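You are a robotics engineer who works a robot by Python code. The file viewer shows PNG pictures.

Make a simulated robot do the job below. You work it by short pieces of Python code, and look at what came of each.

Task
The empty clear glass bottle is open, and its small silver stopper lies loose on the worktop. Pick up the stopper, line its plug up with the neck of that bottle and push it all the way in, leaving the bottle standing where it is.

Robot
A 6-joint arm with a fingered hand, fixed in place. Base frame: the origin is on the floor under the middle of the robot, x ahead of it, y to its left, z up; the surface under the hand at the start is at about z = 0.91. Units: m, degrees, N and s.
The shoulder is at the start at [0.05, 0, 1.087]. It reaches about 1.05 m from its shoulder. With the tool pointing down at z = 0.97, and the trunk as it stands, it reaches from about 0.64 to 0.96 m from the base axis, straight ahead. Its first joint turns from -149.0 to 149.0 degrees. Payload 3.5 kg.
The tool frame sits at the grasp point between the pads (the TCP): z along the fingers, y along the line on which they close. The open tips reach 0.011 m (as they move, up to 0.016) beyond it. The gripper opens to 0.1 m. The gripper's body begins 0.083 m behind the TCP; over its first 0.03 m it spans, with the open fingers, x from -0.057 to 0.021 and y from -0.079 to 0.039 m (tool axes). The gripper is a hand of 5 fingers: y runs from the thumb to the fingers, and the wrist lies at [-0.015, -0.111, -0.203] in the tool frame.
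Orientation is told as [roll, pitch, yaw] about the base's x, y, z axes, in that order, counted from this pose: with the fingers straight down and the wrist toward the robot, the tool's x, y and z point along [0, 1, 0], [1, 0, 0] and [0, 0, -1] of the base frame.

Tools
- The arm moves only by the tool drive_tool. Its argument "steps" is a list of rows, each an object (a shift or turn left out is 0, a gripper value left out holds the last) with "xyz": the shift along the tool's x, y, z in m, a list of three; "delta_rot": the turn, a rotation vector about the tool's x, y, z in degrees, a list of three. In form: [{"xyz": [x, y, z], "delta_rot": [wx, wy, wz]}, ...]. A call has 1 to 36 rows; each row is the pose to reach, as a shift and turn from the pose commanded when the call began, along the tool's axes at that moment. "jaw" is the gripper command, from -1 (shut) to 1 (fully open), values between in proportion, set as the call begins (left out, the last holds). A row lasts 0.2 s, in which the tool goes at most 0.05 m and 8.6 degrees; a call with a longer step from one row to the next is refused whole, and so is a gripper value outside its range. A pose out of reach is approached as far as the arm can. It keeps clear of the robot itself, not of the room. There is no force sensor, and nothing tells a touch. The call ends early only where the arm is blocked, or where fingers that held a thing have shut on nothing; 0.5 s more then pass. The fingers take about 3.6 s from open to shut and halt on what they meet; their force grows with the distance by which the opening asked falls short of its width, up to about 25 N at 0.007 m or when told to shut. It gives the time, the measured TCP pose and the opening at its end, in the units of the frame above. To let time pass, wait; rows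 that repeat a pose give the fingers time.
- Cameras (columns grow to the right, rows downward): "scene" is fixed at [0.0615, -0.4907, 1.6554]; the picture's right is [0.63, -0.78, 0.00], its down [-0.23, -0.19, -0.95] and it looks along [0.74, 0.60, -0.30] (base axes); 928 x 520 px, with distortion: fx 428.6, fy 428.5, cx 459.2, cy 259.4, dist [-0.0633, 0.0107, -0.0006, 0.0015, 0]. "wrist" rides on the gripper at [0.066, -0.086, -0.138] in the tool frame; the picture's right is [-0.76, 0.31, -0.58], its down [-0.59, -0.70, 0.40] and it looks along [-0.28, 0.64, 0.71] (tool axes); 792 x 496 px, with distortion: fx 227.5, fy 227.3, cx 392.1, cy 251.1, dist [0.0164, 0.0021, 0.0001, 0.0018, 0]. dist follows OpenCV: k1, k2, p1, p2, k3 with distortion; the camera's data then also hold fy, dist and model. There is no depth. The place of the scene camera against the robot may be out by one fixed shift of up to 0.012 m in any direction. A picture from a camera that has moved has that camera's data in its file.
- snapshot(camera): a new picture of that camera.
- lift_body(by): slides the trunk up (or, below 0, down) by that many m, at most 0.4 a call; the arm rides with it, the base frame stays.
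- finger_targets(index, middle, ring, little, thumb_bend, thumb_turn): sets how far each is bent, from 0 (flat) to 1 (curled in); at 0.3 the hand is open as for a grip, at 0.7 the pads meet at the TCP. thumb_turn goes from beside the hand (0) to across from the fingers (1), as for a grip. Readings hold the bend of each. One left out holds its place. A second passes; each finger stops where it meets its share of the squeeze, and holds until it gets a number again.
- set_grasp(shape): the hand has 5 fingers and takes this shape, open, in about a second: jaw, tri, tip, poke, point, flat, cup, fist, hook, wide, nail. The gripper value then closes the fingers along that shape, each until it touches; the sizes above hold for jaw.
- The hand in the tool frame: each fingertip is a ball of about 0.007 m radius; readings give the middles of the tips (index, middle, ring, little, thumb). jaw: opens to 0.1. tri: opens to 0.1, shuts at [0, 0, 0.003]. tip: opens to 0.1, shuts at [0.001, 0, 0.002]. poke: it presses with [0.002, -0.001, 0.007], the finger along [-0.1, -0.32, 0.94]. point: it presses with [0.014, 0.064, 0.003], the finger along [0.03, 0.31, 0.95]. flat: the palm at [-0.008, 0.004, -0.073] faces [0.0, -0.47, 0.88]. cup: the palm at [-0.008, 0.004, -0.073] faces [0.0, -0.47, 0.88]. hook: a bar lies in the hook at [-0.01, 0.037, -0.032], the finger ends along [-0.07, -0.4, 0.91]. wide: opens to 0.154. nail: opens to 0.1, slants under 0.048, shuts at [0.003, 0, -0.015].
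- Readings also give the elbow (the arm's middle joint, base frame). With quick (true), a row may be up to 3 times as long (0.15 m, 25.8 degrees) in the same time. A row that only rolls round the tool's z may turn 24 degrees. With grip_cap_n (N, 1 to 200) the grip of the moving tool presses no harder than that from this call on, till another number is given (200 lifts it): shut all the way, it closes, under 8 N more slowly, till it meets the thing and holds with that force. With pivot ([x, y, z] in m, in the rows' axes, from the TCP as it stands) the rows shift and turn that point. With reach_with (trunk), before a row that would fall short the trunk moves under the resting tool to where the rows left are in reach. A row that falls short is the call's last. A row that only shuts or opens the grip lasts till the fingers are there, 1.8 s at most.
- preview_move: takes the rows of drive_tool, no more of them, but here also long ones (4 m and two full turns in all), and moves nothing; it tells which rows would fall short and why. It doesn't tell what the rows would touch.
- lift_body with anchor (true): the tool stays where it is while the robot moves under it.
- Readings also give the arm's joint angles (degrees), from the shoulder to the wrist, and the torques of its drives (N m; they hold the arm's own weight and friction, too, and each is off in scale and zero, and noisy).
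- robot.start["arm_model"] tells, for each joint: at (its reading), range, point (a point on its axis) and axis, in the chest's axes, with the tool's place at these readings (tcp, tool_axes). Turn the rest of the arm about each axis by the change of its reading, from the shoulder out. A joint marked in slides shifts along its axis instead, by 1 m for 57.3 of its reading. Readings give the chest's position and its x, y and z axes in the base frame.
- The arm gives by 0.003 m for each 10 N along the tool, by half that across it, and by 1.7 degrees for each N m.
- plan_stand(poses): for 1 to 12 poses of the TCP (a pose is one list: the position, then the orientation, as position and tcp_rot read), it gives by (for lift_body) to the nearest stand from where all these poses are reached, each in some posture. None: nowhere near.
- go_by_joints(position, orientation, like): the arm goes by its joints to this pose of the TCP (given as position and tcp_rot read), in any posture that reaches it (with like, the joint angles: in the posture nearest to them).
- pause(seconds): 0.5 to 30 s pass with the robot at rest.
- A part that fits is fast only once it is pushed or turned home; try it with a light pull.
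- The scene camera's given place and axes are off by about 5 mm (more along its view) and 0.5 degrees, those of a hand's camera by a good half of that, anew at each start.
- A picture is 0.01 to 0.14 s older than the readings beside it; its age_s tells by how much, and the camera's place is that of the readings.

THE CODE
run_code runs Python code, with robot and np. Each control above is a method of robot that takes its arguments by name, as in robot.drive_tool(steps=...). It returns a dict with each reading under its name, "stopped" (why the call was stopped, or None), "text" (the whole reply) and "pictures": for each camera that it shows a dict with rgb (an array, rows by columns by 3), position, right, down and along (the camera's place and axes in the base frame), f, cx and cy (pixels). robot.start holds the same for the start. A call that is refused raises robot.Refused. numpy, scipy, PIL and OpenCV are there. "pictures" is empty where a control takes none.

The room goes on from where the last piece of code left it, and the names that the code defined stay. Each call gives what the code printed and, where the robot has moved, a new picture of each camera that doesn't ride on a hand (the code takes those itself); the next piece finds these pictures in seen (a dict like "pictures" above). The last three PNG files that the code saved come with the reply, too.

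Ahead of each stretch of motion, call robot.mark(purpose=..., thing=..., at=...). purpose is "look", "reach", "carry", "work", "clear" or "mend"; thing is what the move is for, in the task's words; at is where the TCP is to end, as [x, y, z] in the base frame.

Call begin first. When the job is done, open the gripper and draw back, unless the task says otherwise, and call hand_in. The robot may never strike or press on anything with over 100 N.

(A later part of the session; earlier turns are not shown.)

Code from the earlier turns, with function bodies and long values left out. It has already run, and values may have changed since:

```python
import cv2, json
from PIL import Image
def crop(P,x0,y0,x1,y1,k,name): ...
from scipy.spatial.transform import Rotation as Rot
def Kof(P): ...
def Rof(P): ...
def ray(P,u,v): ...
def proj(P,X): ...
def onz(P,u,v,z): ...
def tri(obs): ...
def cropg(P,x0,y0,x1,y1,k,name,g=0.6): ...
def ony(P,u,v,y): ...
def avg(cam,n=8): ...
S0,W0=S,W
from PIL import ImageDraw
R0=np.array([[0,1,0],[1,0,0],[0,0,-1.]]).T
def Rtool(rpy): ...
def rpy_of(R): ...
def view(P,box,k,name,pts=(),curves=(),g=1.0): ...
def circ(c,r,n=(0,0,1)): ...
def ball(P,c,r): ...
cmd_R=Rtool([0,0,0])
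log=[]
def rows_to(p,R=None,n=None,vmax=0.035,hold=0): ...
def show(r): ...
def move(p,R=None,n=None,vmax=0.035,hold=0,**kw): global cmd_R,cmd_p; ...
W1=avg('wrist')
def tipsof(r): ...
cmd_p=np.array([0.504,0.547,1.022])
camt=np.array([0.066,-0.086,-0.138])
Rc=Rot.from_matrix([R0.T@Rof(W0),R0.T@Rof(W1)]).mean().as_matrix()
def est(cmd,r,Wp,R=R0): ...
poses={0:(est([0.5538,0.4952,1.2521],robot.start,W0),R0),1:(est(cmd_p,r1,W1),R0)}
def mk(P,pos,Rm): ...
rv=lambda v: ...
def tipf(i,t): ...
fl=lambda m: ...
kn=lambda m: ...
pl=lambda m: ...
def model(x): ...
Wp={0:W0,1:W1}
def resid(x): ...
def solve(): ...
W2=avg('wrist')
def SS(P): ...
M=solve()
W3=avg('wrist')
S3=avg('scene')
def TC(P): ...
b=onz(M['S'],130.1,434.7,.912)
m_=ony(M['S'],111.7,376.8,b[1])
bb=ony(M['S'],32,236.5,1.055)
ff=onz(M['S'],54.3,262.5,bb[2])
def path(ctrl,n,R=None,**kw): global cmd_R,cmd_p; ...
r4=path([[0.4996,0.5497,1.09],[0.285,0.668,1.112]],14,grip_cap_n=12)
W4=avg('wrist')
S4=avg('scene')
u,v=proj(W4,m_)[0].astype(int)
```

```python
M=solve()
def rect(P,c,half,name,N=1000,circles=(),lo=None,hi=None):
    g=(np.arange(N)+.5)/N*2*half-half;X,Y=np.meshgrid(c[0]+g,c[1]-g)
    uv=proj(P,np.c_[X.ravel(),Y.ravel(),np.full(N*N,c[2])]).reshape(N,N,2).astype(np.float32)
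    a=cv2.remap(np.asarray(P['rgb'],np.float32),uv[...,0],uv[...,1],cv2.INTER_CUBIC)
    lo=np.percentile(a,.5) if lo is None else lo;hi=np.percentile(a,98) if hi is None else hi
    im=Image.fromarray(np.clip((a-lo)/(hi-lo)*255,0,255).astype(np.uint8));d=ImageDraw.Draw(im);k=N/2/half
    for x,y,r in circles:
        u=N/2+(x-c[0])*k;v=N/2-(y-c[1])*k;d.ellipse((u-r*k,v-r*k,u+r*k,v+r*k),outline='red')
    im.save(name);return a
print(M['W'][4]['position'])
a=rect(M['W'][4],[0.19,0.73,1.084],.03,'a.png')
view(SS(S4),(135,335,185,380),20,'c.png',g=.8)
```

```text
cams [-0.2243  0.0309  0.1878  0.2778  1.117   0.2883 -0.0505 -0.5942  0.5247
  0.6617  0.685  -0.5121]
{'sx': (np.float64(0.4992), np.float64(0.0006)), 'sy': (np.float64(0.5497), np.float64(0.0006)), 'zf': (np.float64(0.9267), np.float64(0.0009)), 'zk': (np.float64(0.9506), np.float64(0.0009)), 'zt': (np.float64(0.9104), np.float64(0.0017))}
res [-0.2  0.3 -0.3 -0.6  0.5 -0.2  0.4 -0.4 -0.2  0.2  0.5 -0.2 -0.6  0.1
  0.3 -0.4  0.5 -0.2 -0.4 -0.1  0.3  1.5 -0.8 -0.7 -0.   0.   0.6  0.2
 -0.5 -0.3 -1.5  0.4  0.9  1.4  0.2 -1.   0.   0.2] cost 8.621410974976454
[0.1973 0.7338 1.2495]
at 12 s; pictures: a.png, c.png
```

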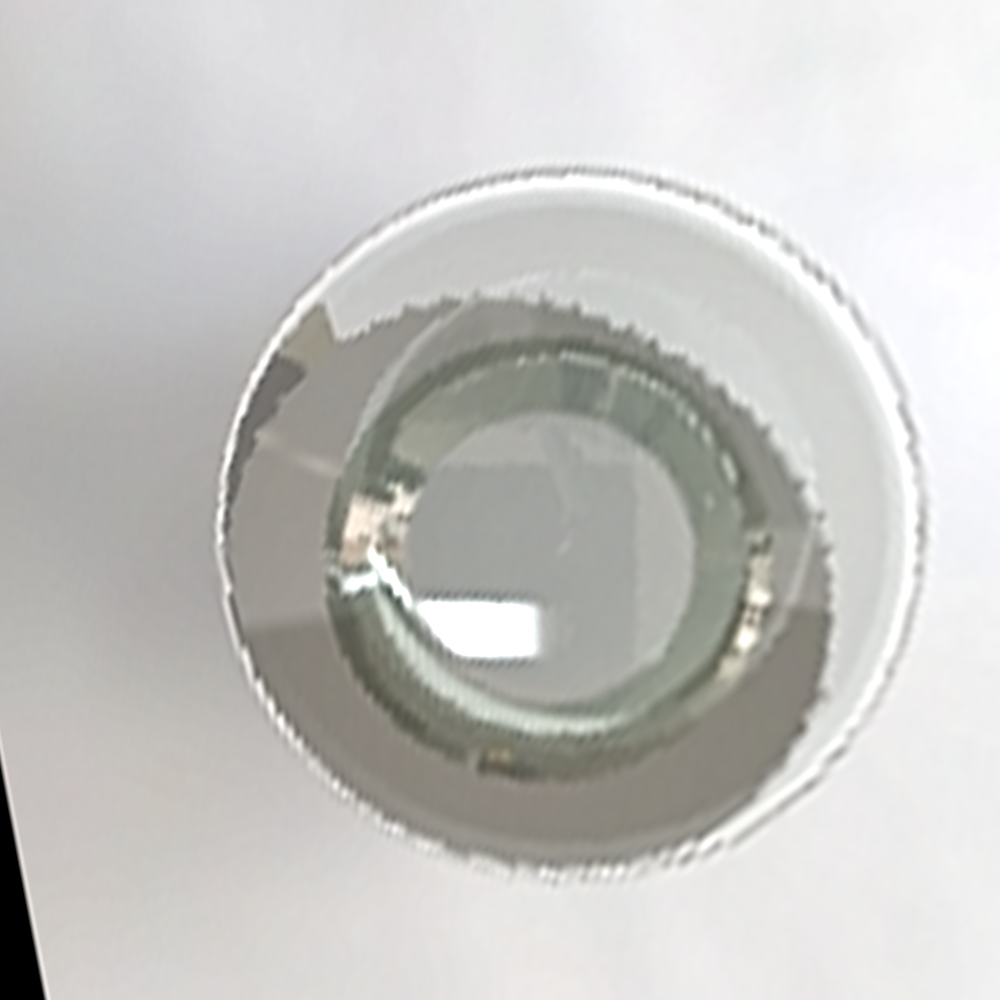

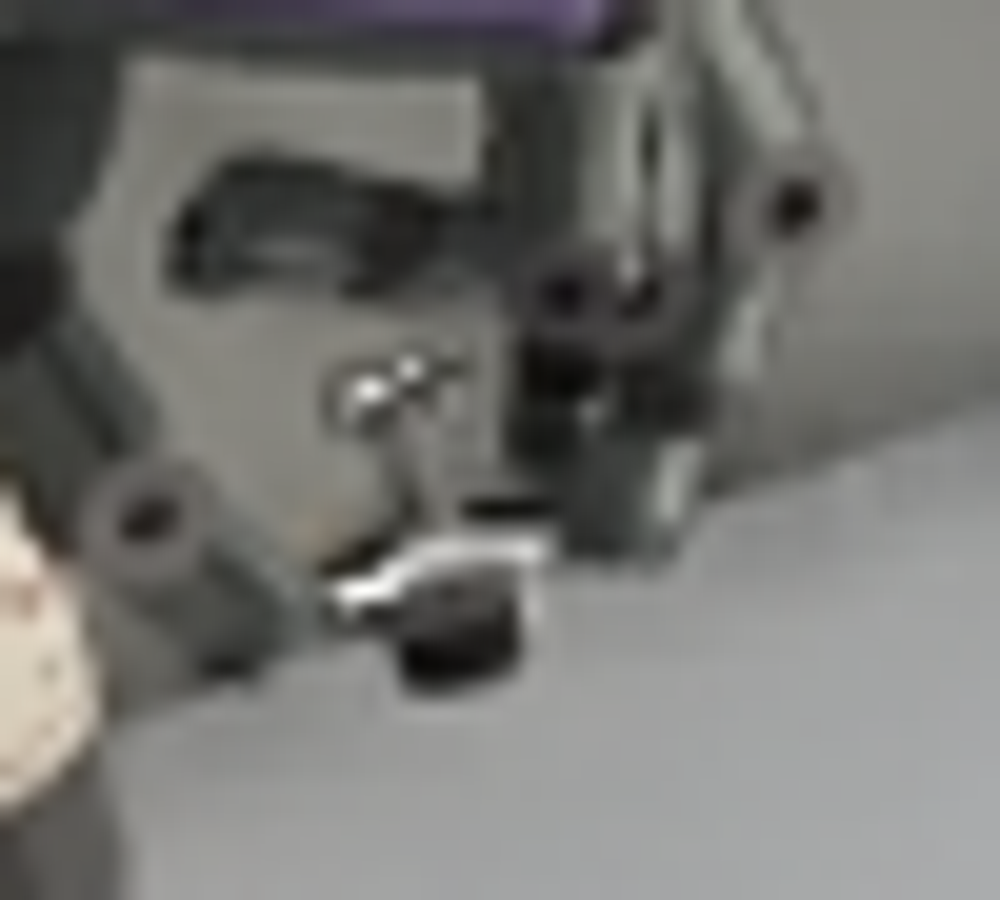

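```python
def axis_from(Pt,fuv,kuv,zf,L=0.0239):
    f=onz(Pt,*fuv,zf);o,d=ray(Pt,*kuv);t0=(f-o)@d;h2=L*L-np.sum((o+t0*d-f)**2);k=o+(t0-np.sqrt(h2))*d
    a=(f-k)/L;return f,a,np.degrees(np.arcsin(a[:2]))
print(axis_from(TC(W2),(385.5,295),(405,286.3),.0049))
print(axis_from(TC(W4),(386.3,299.3),(407.2,291.1),.0040))
a=ony(M['S'],157.6,367.25,.668);b=ony(M['S'],154.25,354.25,.668);print(a,b,np.degrees(np.arctan2(a[0]-b[0],b[2]-a[2])))
def stretch(P,box,k,name,lo,hi):
    Q=dict(P);Q['rgb']=np.clip((P['rgb']-lo)/(hi-lo),0,1)*255;view(Q,box,k,name)
W2t=TC(W2);W4t=TC(W4)
stretch(W2t,(362,270,422,325),16,'a.png',30,170);stretch(W4t,(362,270,422,325),16,'b.png',30,170)
```

```text
(array([ 0.0006, -0.0001,  0.0049]), array([ 0.0175, -0.0035,  0.9998]), array([ 1.0021, -0.1989]))
(array([-0.0009, -0.0034,  0.004 ]), array([ 0.0521, -0.0212,  0.9984]), array([ 2.9852, -1.2125]))
[0.2799 0.668  1.0927] [0.2801 0.668  1.1294] -0.30638598656117855
at 12 s; pictures: a.png, b.png
```

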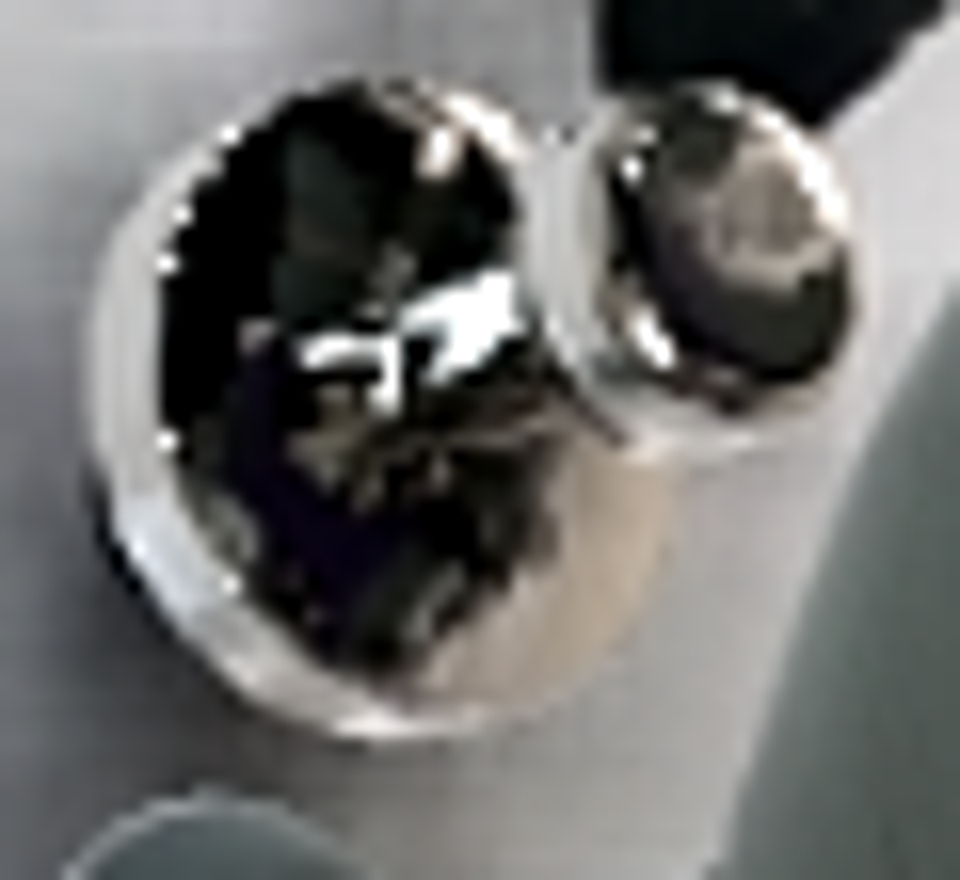

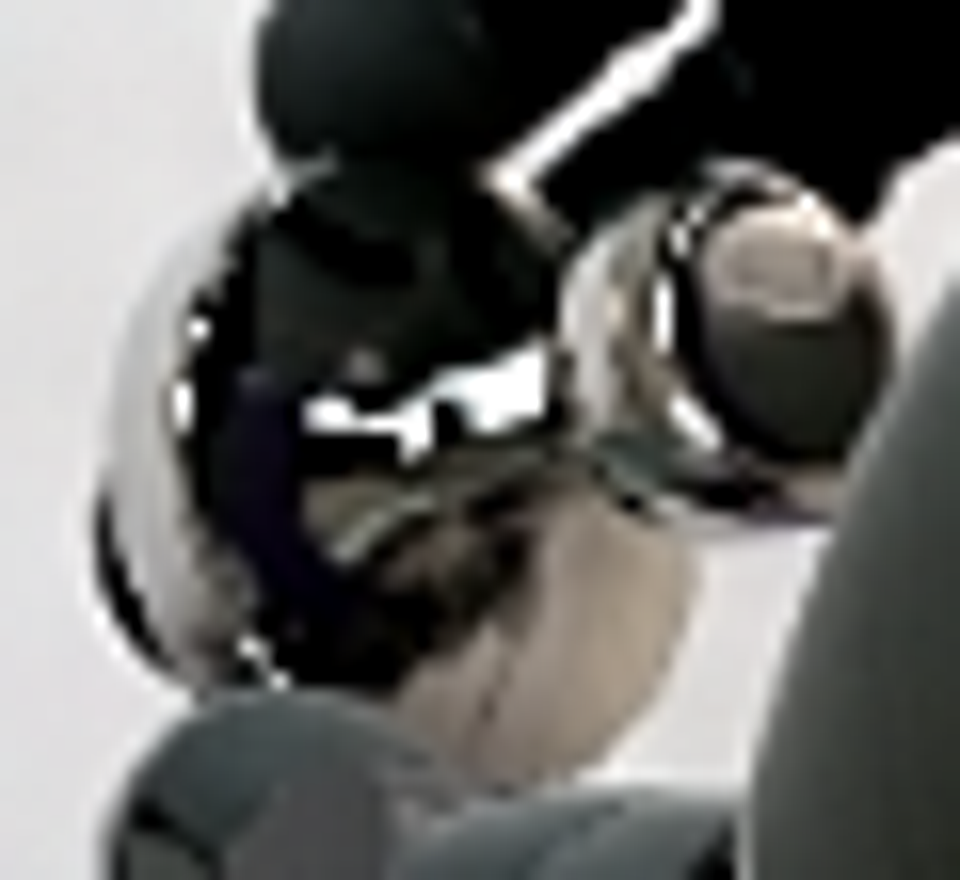

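```python
R5=Rtool([-2,-0.7,0]);ft_=np.array([-0.0009,-0.0034,0.004]);ax=np.array([0.035,-0.012,1]);pt_=ft_+0.0165*ax
mouth=np.array([0.193,0.7265,1.083])
tgt=mouth+[0,0,.009]-R5@pt_;print(tgt,R5@ax)
robot.mark(purpose='carry',thing='small silver stopper',at=tgt.tolist())
r5=move(tgt,R5,n=7)
W5=avg('wrist');S5=avg('scene');print(W5['position']-R5@camt)
poses[5]=(est(cmd_p,r5,W5,R5),R5);Wp[5]=W5
M=solve()
p,R=M['pose'][5]
view(M['W'][5],(310,260,430,380),8,'a.png')
view(M['W'][5],(335,275,405,345),14,'b.png',curves=[circ(mouth,.0135),circ(mouth,.009),circ(p+R@pt_,.0073)])
view(SS(S5),(85,345,140,400),18,'c.png',g=.7,pts=[p+R@pt_,mouth])
```

```text
[0.1963 0.7275 1.1125] [ 0.0002  0.0001 -1.0007]
cmd [0.1963 0.7275 1.1125]
{'stopped': None, 'time_s': 14.1, 'position': [0.1958, 0.7275, 1.1123], 'tcp_rot': [-1.7, -0.9, 0.0], 'finger_gap': 0.0235, 'bend': [0.65, 0.64, 1.0, 1.0, 0.57, 1.0], 'fingertips': [[0.0078, 0.0146, 0.0043], [-0.0087, 0.0153, 0.0042], [-0.0241, -0.0202, -0.0553], [-0.0321, -0.0179, -0.0621], [-0.0005, -0.0236, 0.0019]], 'joint angles': [-87.4, 107.7, 0.0, 15.6, -39.2, -103.7, 75.9], 'joint torques': [-0.3, 18.82, 0.51, 9.59, -0.79, 0.18, 0.06], 'chest position': [0.0001, 0.0019, 1.0864]}
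[0.1938 0.725  1.1137]
cams [-0.2243  0.0309  0.1878  0.2778  1.1171  0.2882 -0.0505 -0.5942  0.5247
  0.6617  0.685  -0.5121]
{'sx': (np.float64(0.4992), np.float64(0.0006)), 'sy': (np.float64(0.5497), np.float64(0.0006)), 'zf': (np.float64(0.9267), np.float64(0.0009)), 'zk': (np.float64(0.9506), np.float64(0.0009)), 'zt': (np.float64(0.9104), np.float64(0.0017))}
res [-0.2  0.3 -0.3 -0.6  0.5 -0.2  0.4 -0.4 -0.2  0.2  0.5 -0.2 -0.6  0.1
  0.3 -0.4  0.5 -0.2 -0.4 -0.1  0.3  1.5 -0.8 -0.7 -0.   0.   0.6  0.2
 -0.5 -0.3 -1.5  0.4  0.9  1.4  0.2 -1.   0.   0.2] cost 8.621410975362975
at 14 s; pictures: scene, a.png, b.png, c.png
```

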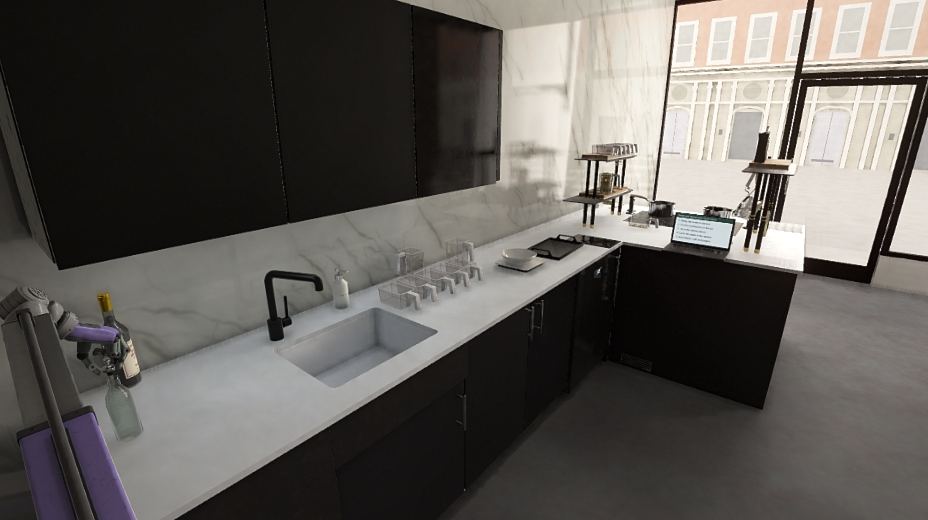

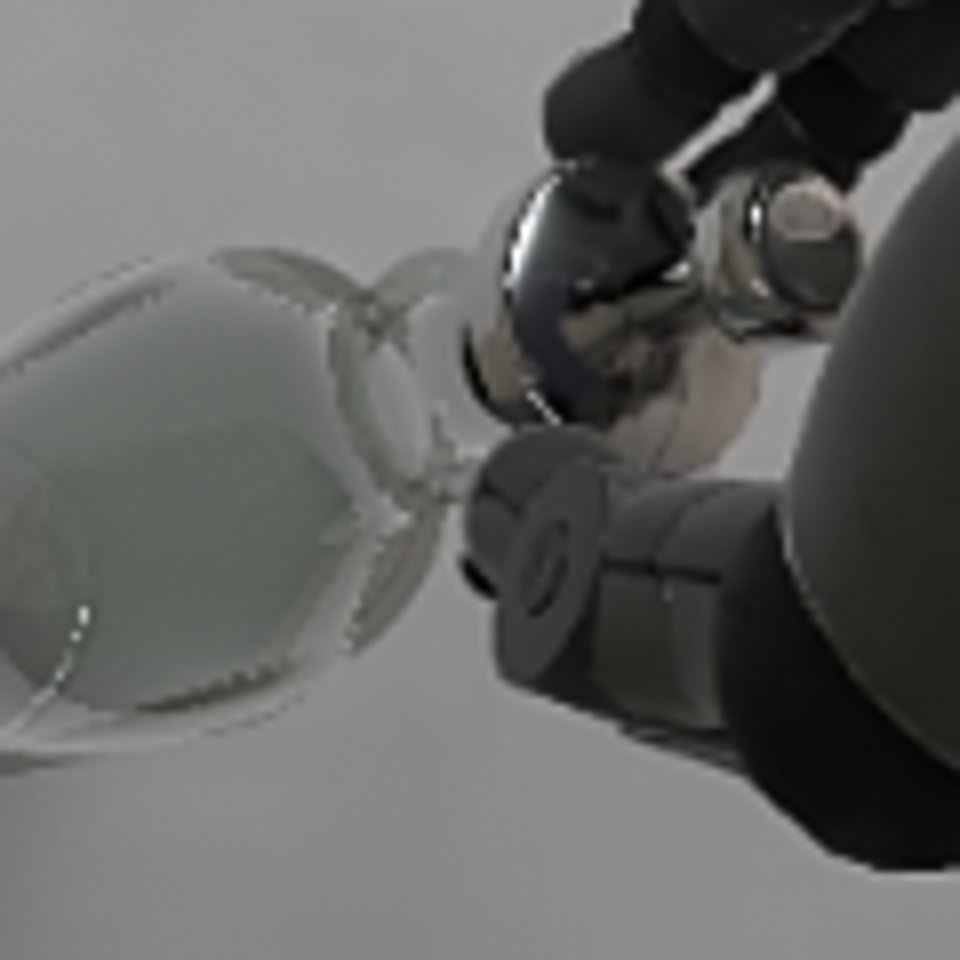

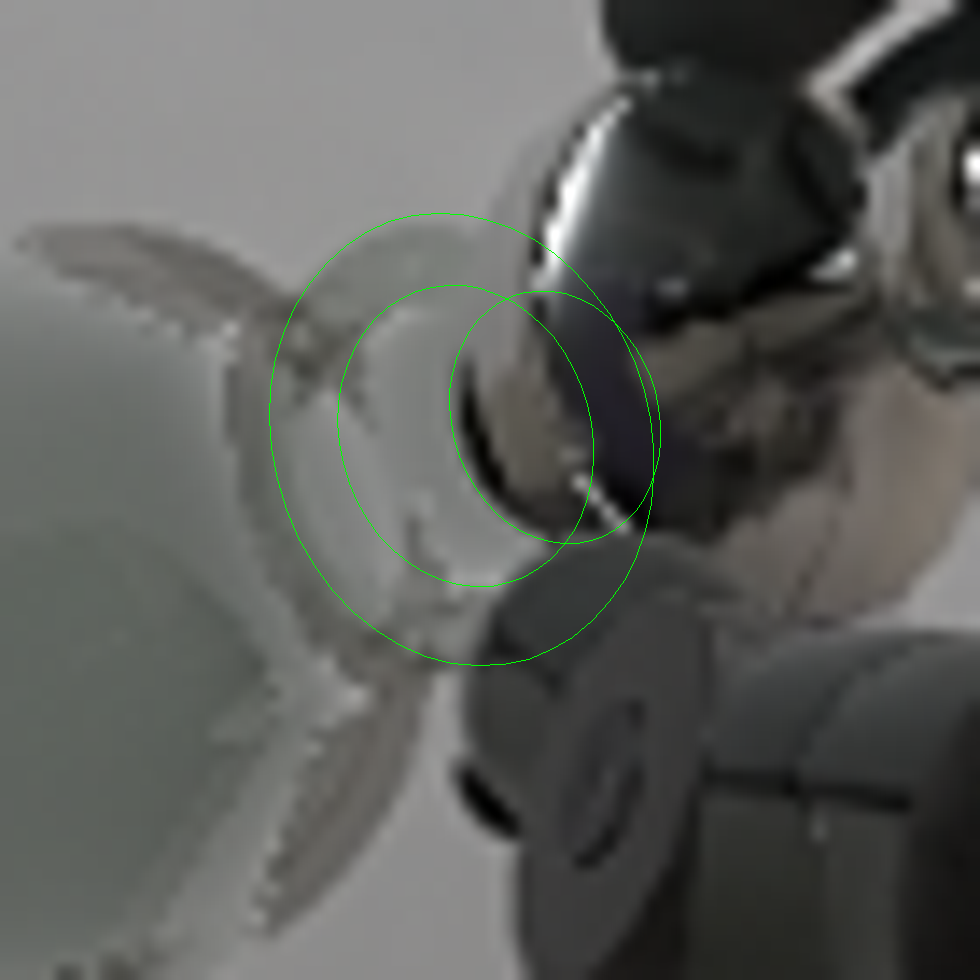

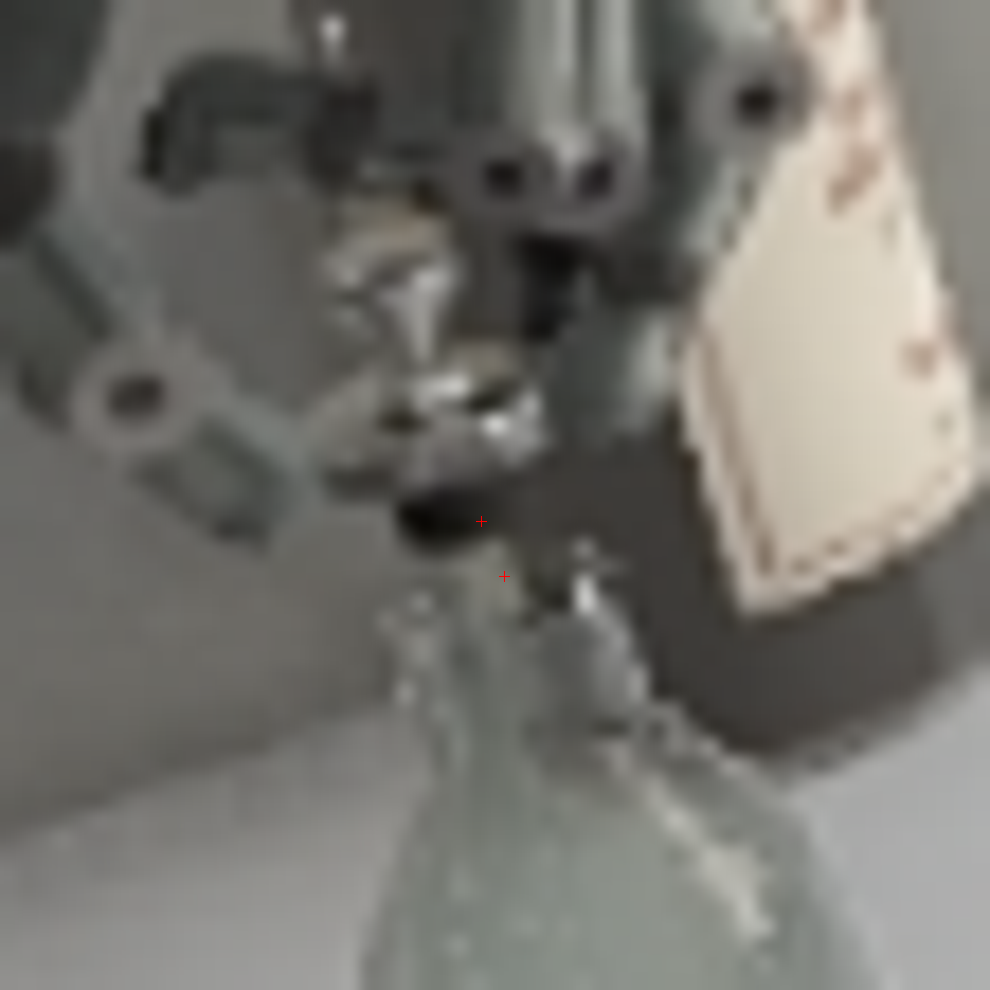

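```python
for n_,P in (('0',W0),('1',W1),('2',W2),('3',W3),('4',W4),('5',W5)): print(n_,rpy_of(Rof(P)@Rc.T))
R5m=Rot.from_matrix([Rof(W5)@Rc.T,Rtool(r5['tcp_rot'])]).mean().as_matrix()
poses[5]=(est(cmd_p,r5,W5,R5m),R5m);M=solve()
def side(P,c,half,z0,z1,name,k=12000,lo=None,hi=None):
    d=np.array(c)-P['position'];d[2]=0;d/=np.linalg.norm(d);e=np.array([d[1],-d[0],0])
    n=int(2*half*k);m=int((z1-z0)*k);A,Z=np.meshgrid((np.arange(n)+.5)/k-half,z1-(np.arange(m)+.5)/k)
    X=np.array([c[0],c[1],0])+A.reshape(-1,1)*e+Z.reshape(-1,1)*[0,0,1]
    uv=proj(P,X).reshape(m,n,2).astype(np.float32);a=cv2.remap(np.asarray(P['rgb'],np.float32),uv[...,0],uv[...,1],cv2.INTER_CUBIC)
    lo=np.percentile(a,.5) if lo is None else lo;hi=np.percentile(a,98) if hi is None else hi
    im=Image.fromarray(np.clip((a-lo)/(hi-lo)*255,0,255).astype(np.uint8));D=ImageDraw.Draw(im);D.line((n/2,0,n/2,m),fill='red')
    for z in np.arange(np.ceil(z0*100),z1*100)/100: D.line((0,(z1-z)*k,15,(z1-z)*k),fill='red');D.text((17,(z1-z)*k-5),'%.2f'%z,fill='red')
    im.save(name);print('right is',e);return a
a=side(M['W'][5],mouth,.04,1.03,1.145,'a.png',k=10000,lo=30,hi=170)
a=side(SS(S5),mouth,.04,1.03,1.145,'b.png',k=10000,lo=0,hi=130)
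a=rect(M['W'][5],mouth,.025,'c.png',lo=70,hi=160,circles=[(mouth[0],mouth[1],.0135)])
```

```text
0 [ 0.0381  0.0054 -0.0188]
1 [-0.0381 -0.0054  0.0188]
2 [-0.0404  0.1972  0.0432]
3 [-0.0037  0.1246  0.0088]
4 [-0.1176  0.036   0.0639]
5 [-1.7181 -0.8908  0.0519]
cams [-0.2243  0.0309  0.1878  0.2778  1.1171  0.2882 -0.0505 -0.5942  0.5247
  0.6617  0.685  -0.5121]
{'sx': (np.float64(0.4992), np.float64(0.0006)), 'sy': (np.float64(0.5497), np.float64(0.0006)), 'zf': (np.float64(0.9267), np.float64(0.0009)), 'zk': (np.float64(0.9506), np.float64(0.0009)), 'zt': (np.float64(0.9104), np.float64(0.0017))}
res [-0.2  0.3 -0.3 -0.6  0.5 -0.2  0.4 -0.4 -0.2  0.2  0.5 -0.2 -0.6  0.1
  0.3 -0.4  0.5 -0.2 -0.4 -0.1  0.3  1.5 -0.8 -0.7 -0.   0.   0.6  0.2
 -0.5 -0.3 -1.5  0.4  0.9  1.4  0.2 -1.   0.   0.2] cost 8.621410975362975
right is [-0.6312 -0.7756  0.    ]
right is [ 0.9941 -0.1089  0.    ]
at 14 s; pictures: a.png, b.png, c.png
```

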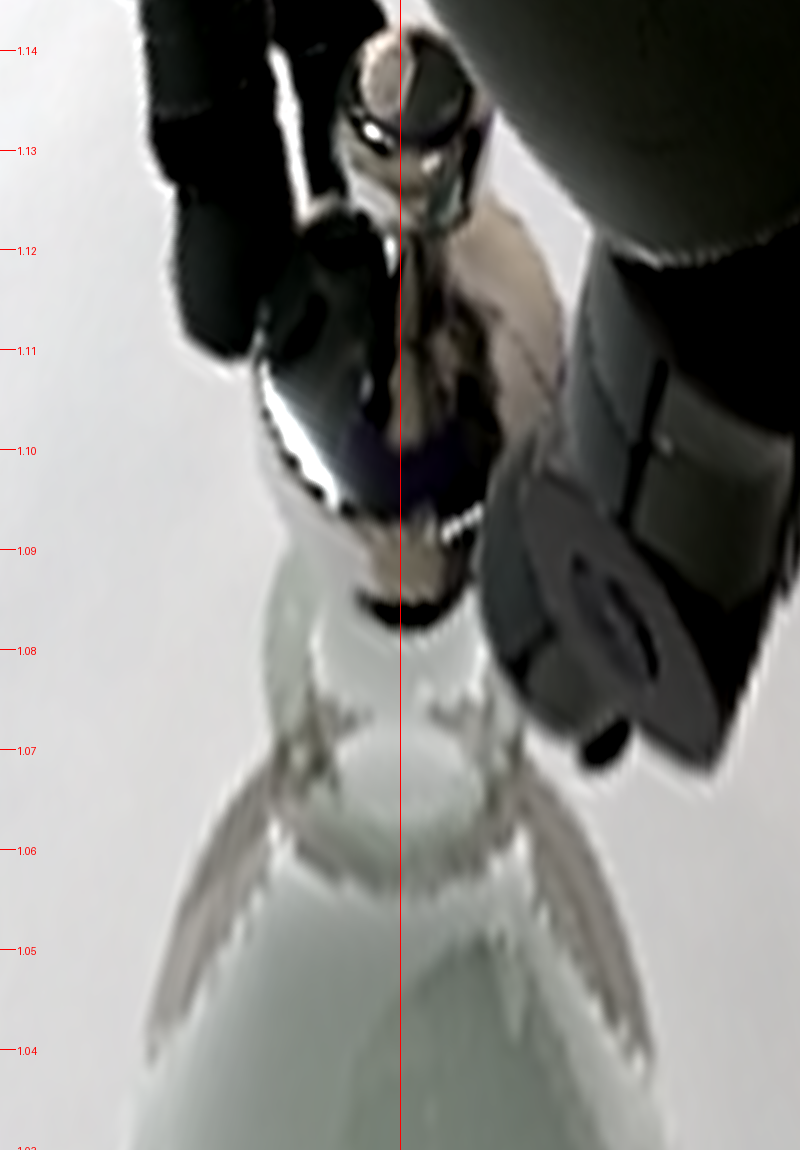

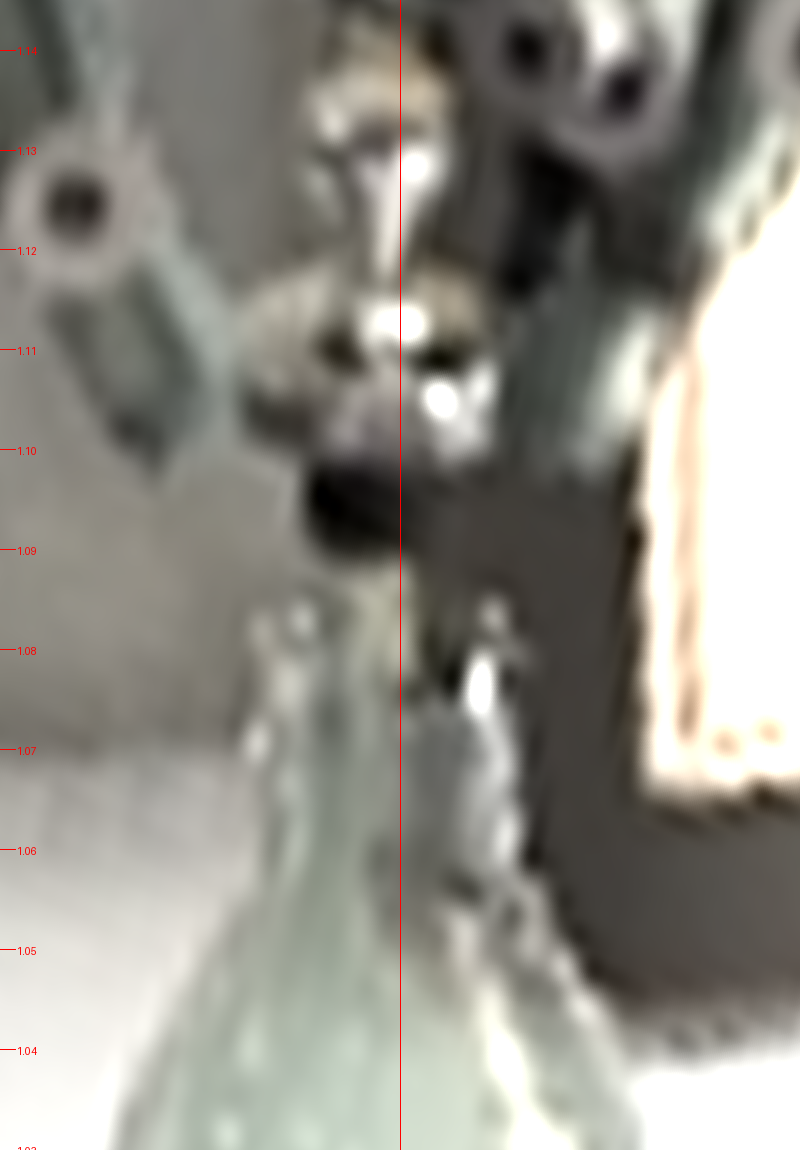

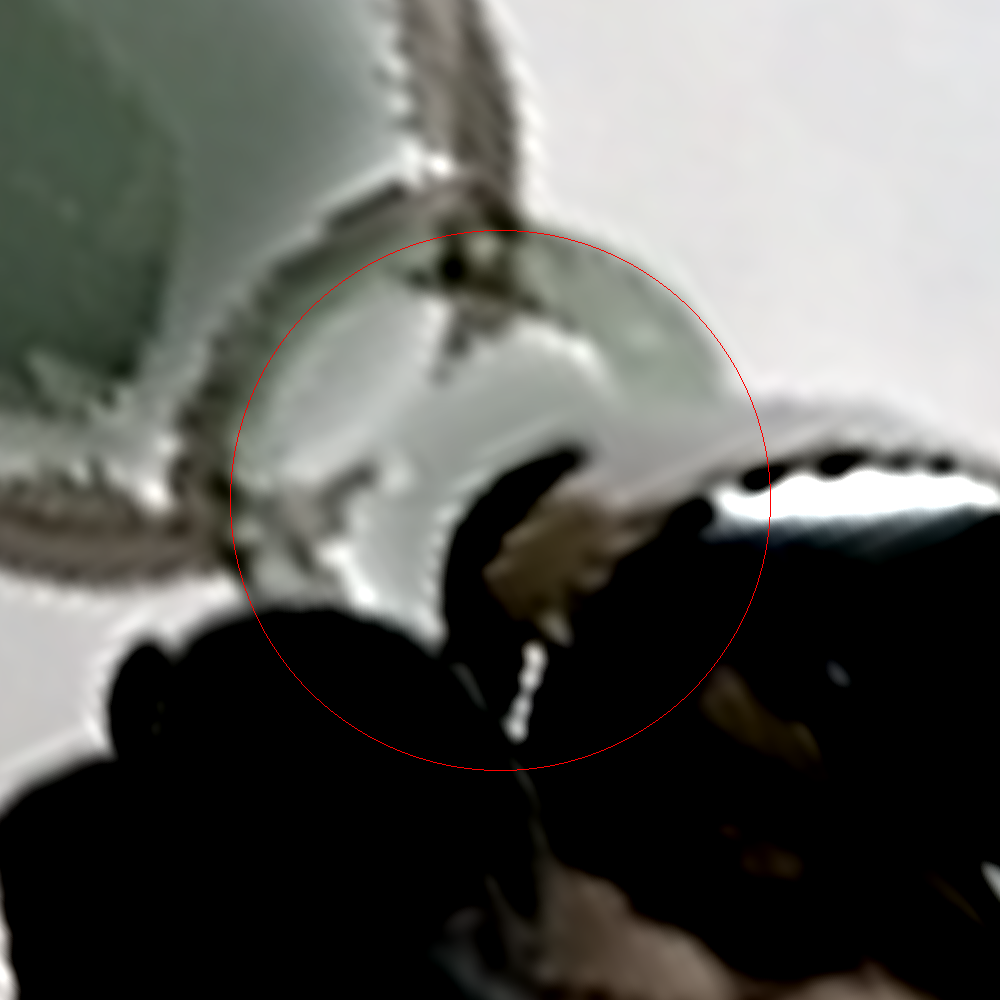

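```python
xy=cmd_p[:2]+[.001,.0006]
robot.mark(purpose='carry',thing='small silver stopper into the neck of the clear glass bottle',at=[xy[0],xy[1],1.099])
r6=path([[*xy,1.110],[*xy,1.105],[*xy,1.099]],5)
def look(i,r):
    global M
    Wn=avg('wrist',4);Sn=avg('scene',6);Rm=Rot.from_matrix([Rof(Wn)@Rc.T,Rtool(r['tcp_rot'])]).mean().as_matrix()
    print('cam tcp',Wn['position']-Rm@camt)
    p=np.array(r['position']);Q=mk(Wn,p+Rm@M['ct'],Rm@M['cR'])
    side(Q,mouth,.04,1.03,1.145,'a.png',k=10000,lo=30,hi=170);side(SS(Sn),mouth,.04,1.03,1.145,'b.png',k=10000,lo=0,hi=130)
    view(Q,(310,260,430,380),8,'c.png');return Q,SS(Sn)
W6,S6=look(6,r6)
```

```text
cmd [0.1973 0.7281 1.099 ]
{'stopped': None, 'time_s': 15.4, 'position': [0.1969, 0.7285, 1.0979], 'tcp_rot': [-1.7, -0.8, 0.0], 'finger_gap': 0.0235, 'bend': [0.65, 0.64, 1.0, 1.0, 0.57, 1.0], 'fingertips': [[0.0078, 0.0146, 0.0043], [-0.0087, 0.0153, 0.0042], [-0.0241, -0.0202, -0.0553], [-0.0321, -0.0179, -0.0621], [-0.0005, -0.0236, 0.0019]], 'joint angles': [-87.3, 106.7, 0.0, 15.4, -39.0, -102.8, 76.5], 'joint torques': [-0.56, 18.29, 0.65, 8.89, -0.85, 0.21, 0.08], 'chest position': [0.0001, 0.0019, 1.0864]}
cam tcp [0.1963 0.729  1.0985]
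right is [-0.6455 -0.7638  0.    ]
right is [ 0.9941 -0.1089  0.    ]
at 15 s; pictures: scene, a.png, b.png, c.png
```

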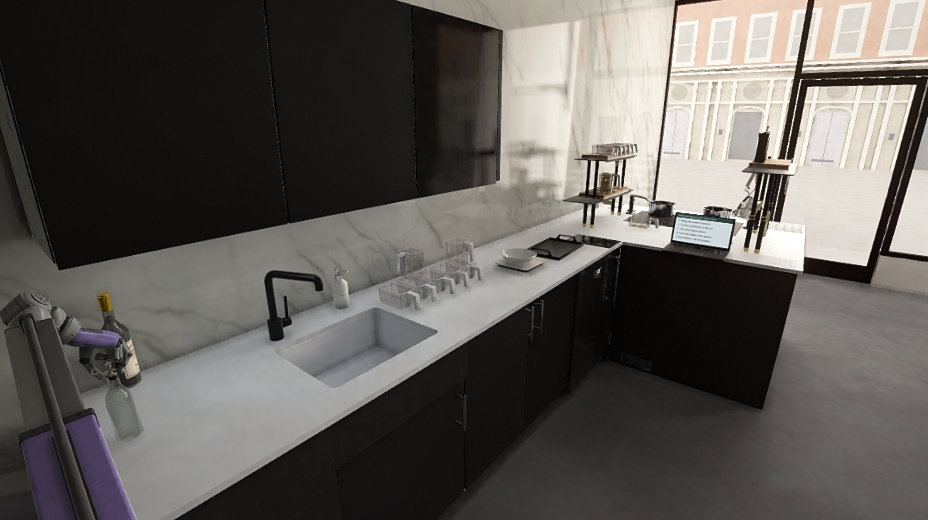

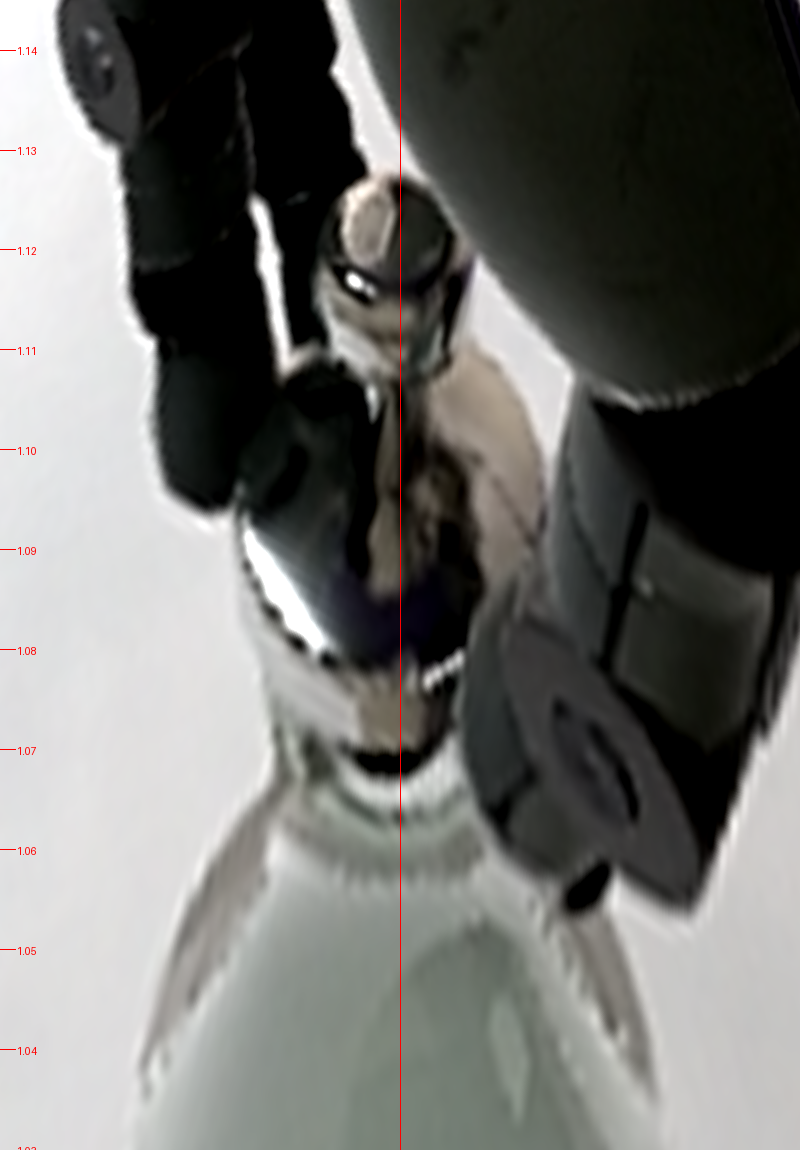

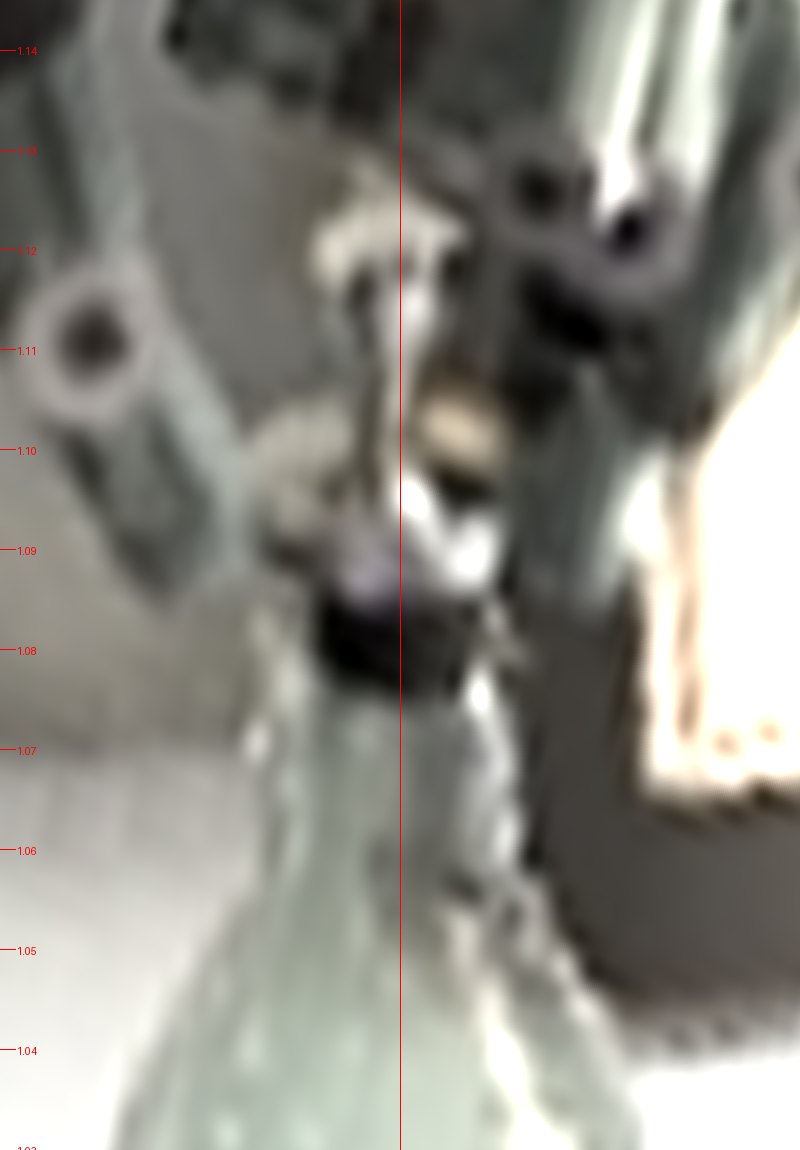

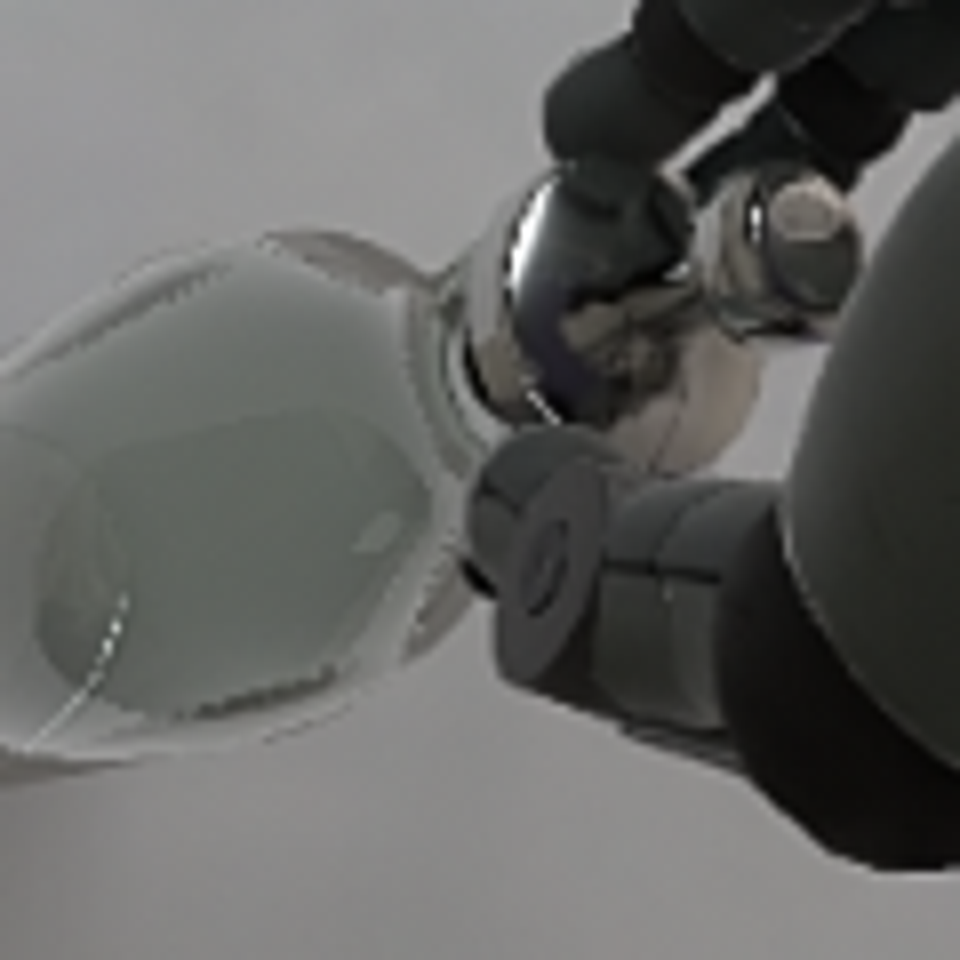

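```python
xy=cmd_p[:2]+[-.0003,-.0003]
robot.mark(purpose='work',thing='push the stopper all the way into the bottle',at=[xy[0],xy[1],1.087])
r7=move([*xy,1.087],n=6)
W7,S7=look(7,r7)
```

```text
cmd [0.197  0.7278 1.087 ]
{'stopped': None, 'time_s': 17.1, 'position': [0.1968, 0.7287, 1.0875], 'tcp_rot': [-1.7, -0.8, 0.0], 'finger_gap': 0.0216, 'bend': [0.64, 0.64, 1.0, 1.0, 0.57, 1.0], 'fingertips': [[0.0107, 0.0141, 0.0044], [-0.0087, 0.0153, 0.0042], [-0.0241, -0.0202, -0.0553], [-0.0321, -0.0179, -0.0621], [-0.0005, -0.0236, 0.0019]], 'joint angles': [-87.3, 105.9, 0.0, 15.2, -38.9, -102.1, 77.0], 'joint torques': [-0.37, 16.55, 0.51, 8.81, -0.5, 0.14, 0.02], 'chest position': [0.0001, 0.0016, 1.0864]}
cam tcp [0.1957 0.728  1.0881]
right is [-0.646  -0.7633  0.    ]
right is [ 0.9941 -0.1089  0.    ]
at 17 s; pictures: scene, a.png, b.png, c.png
```

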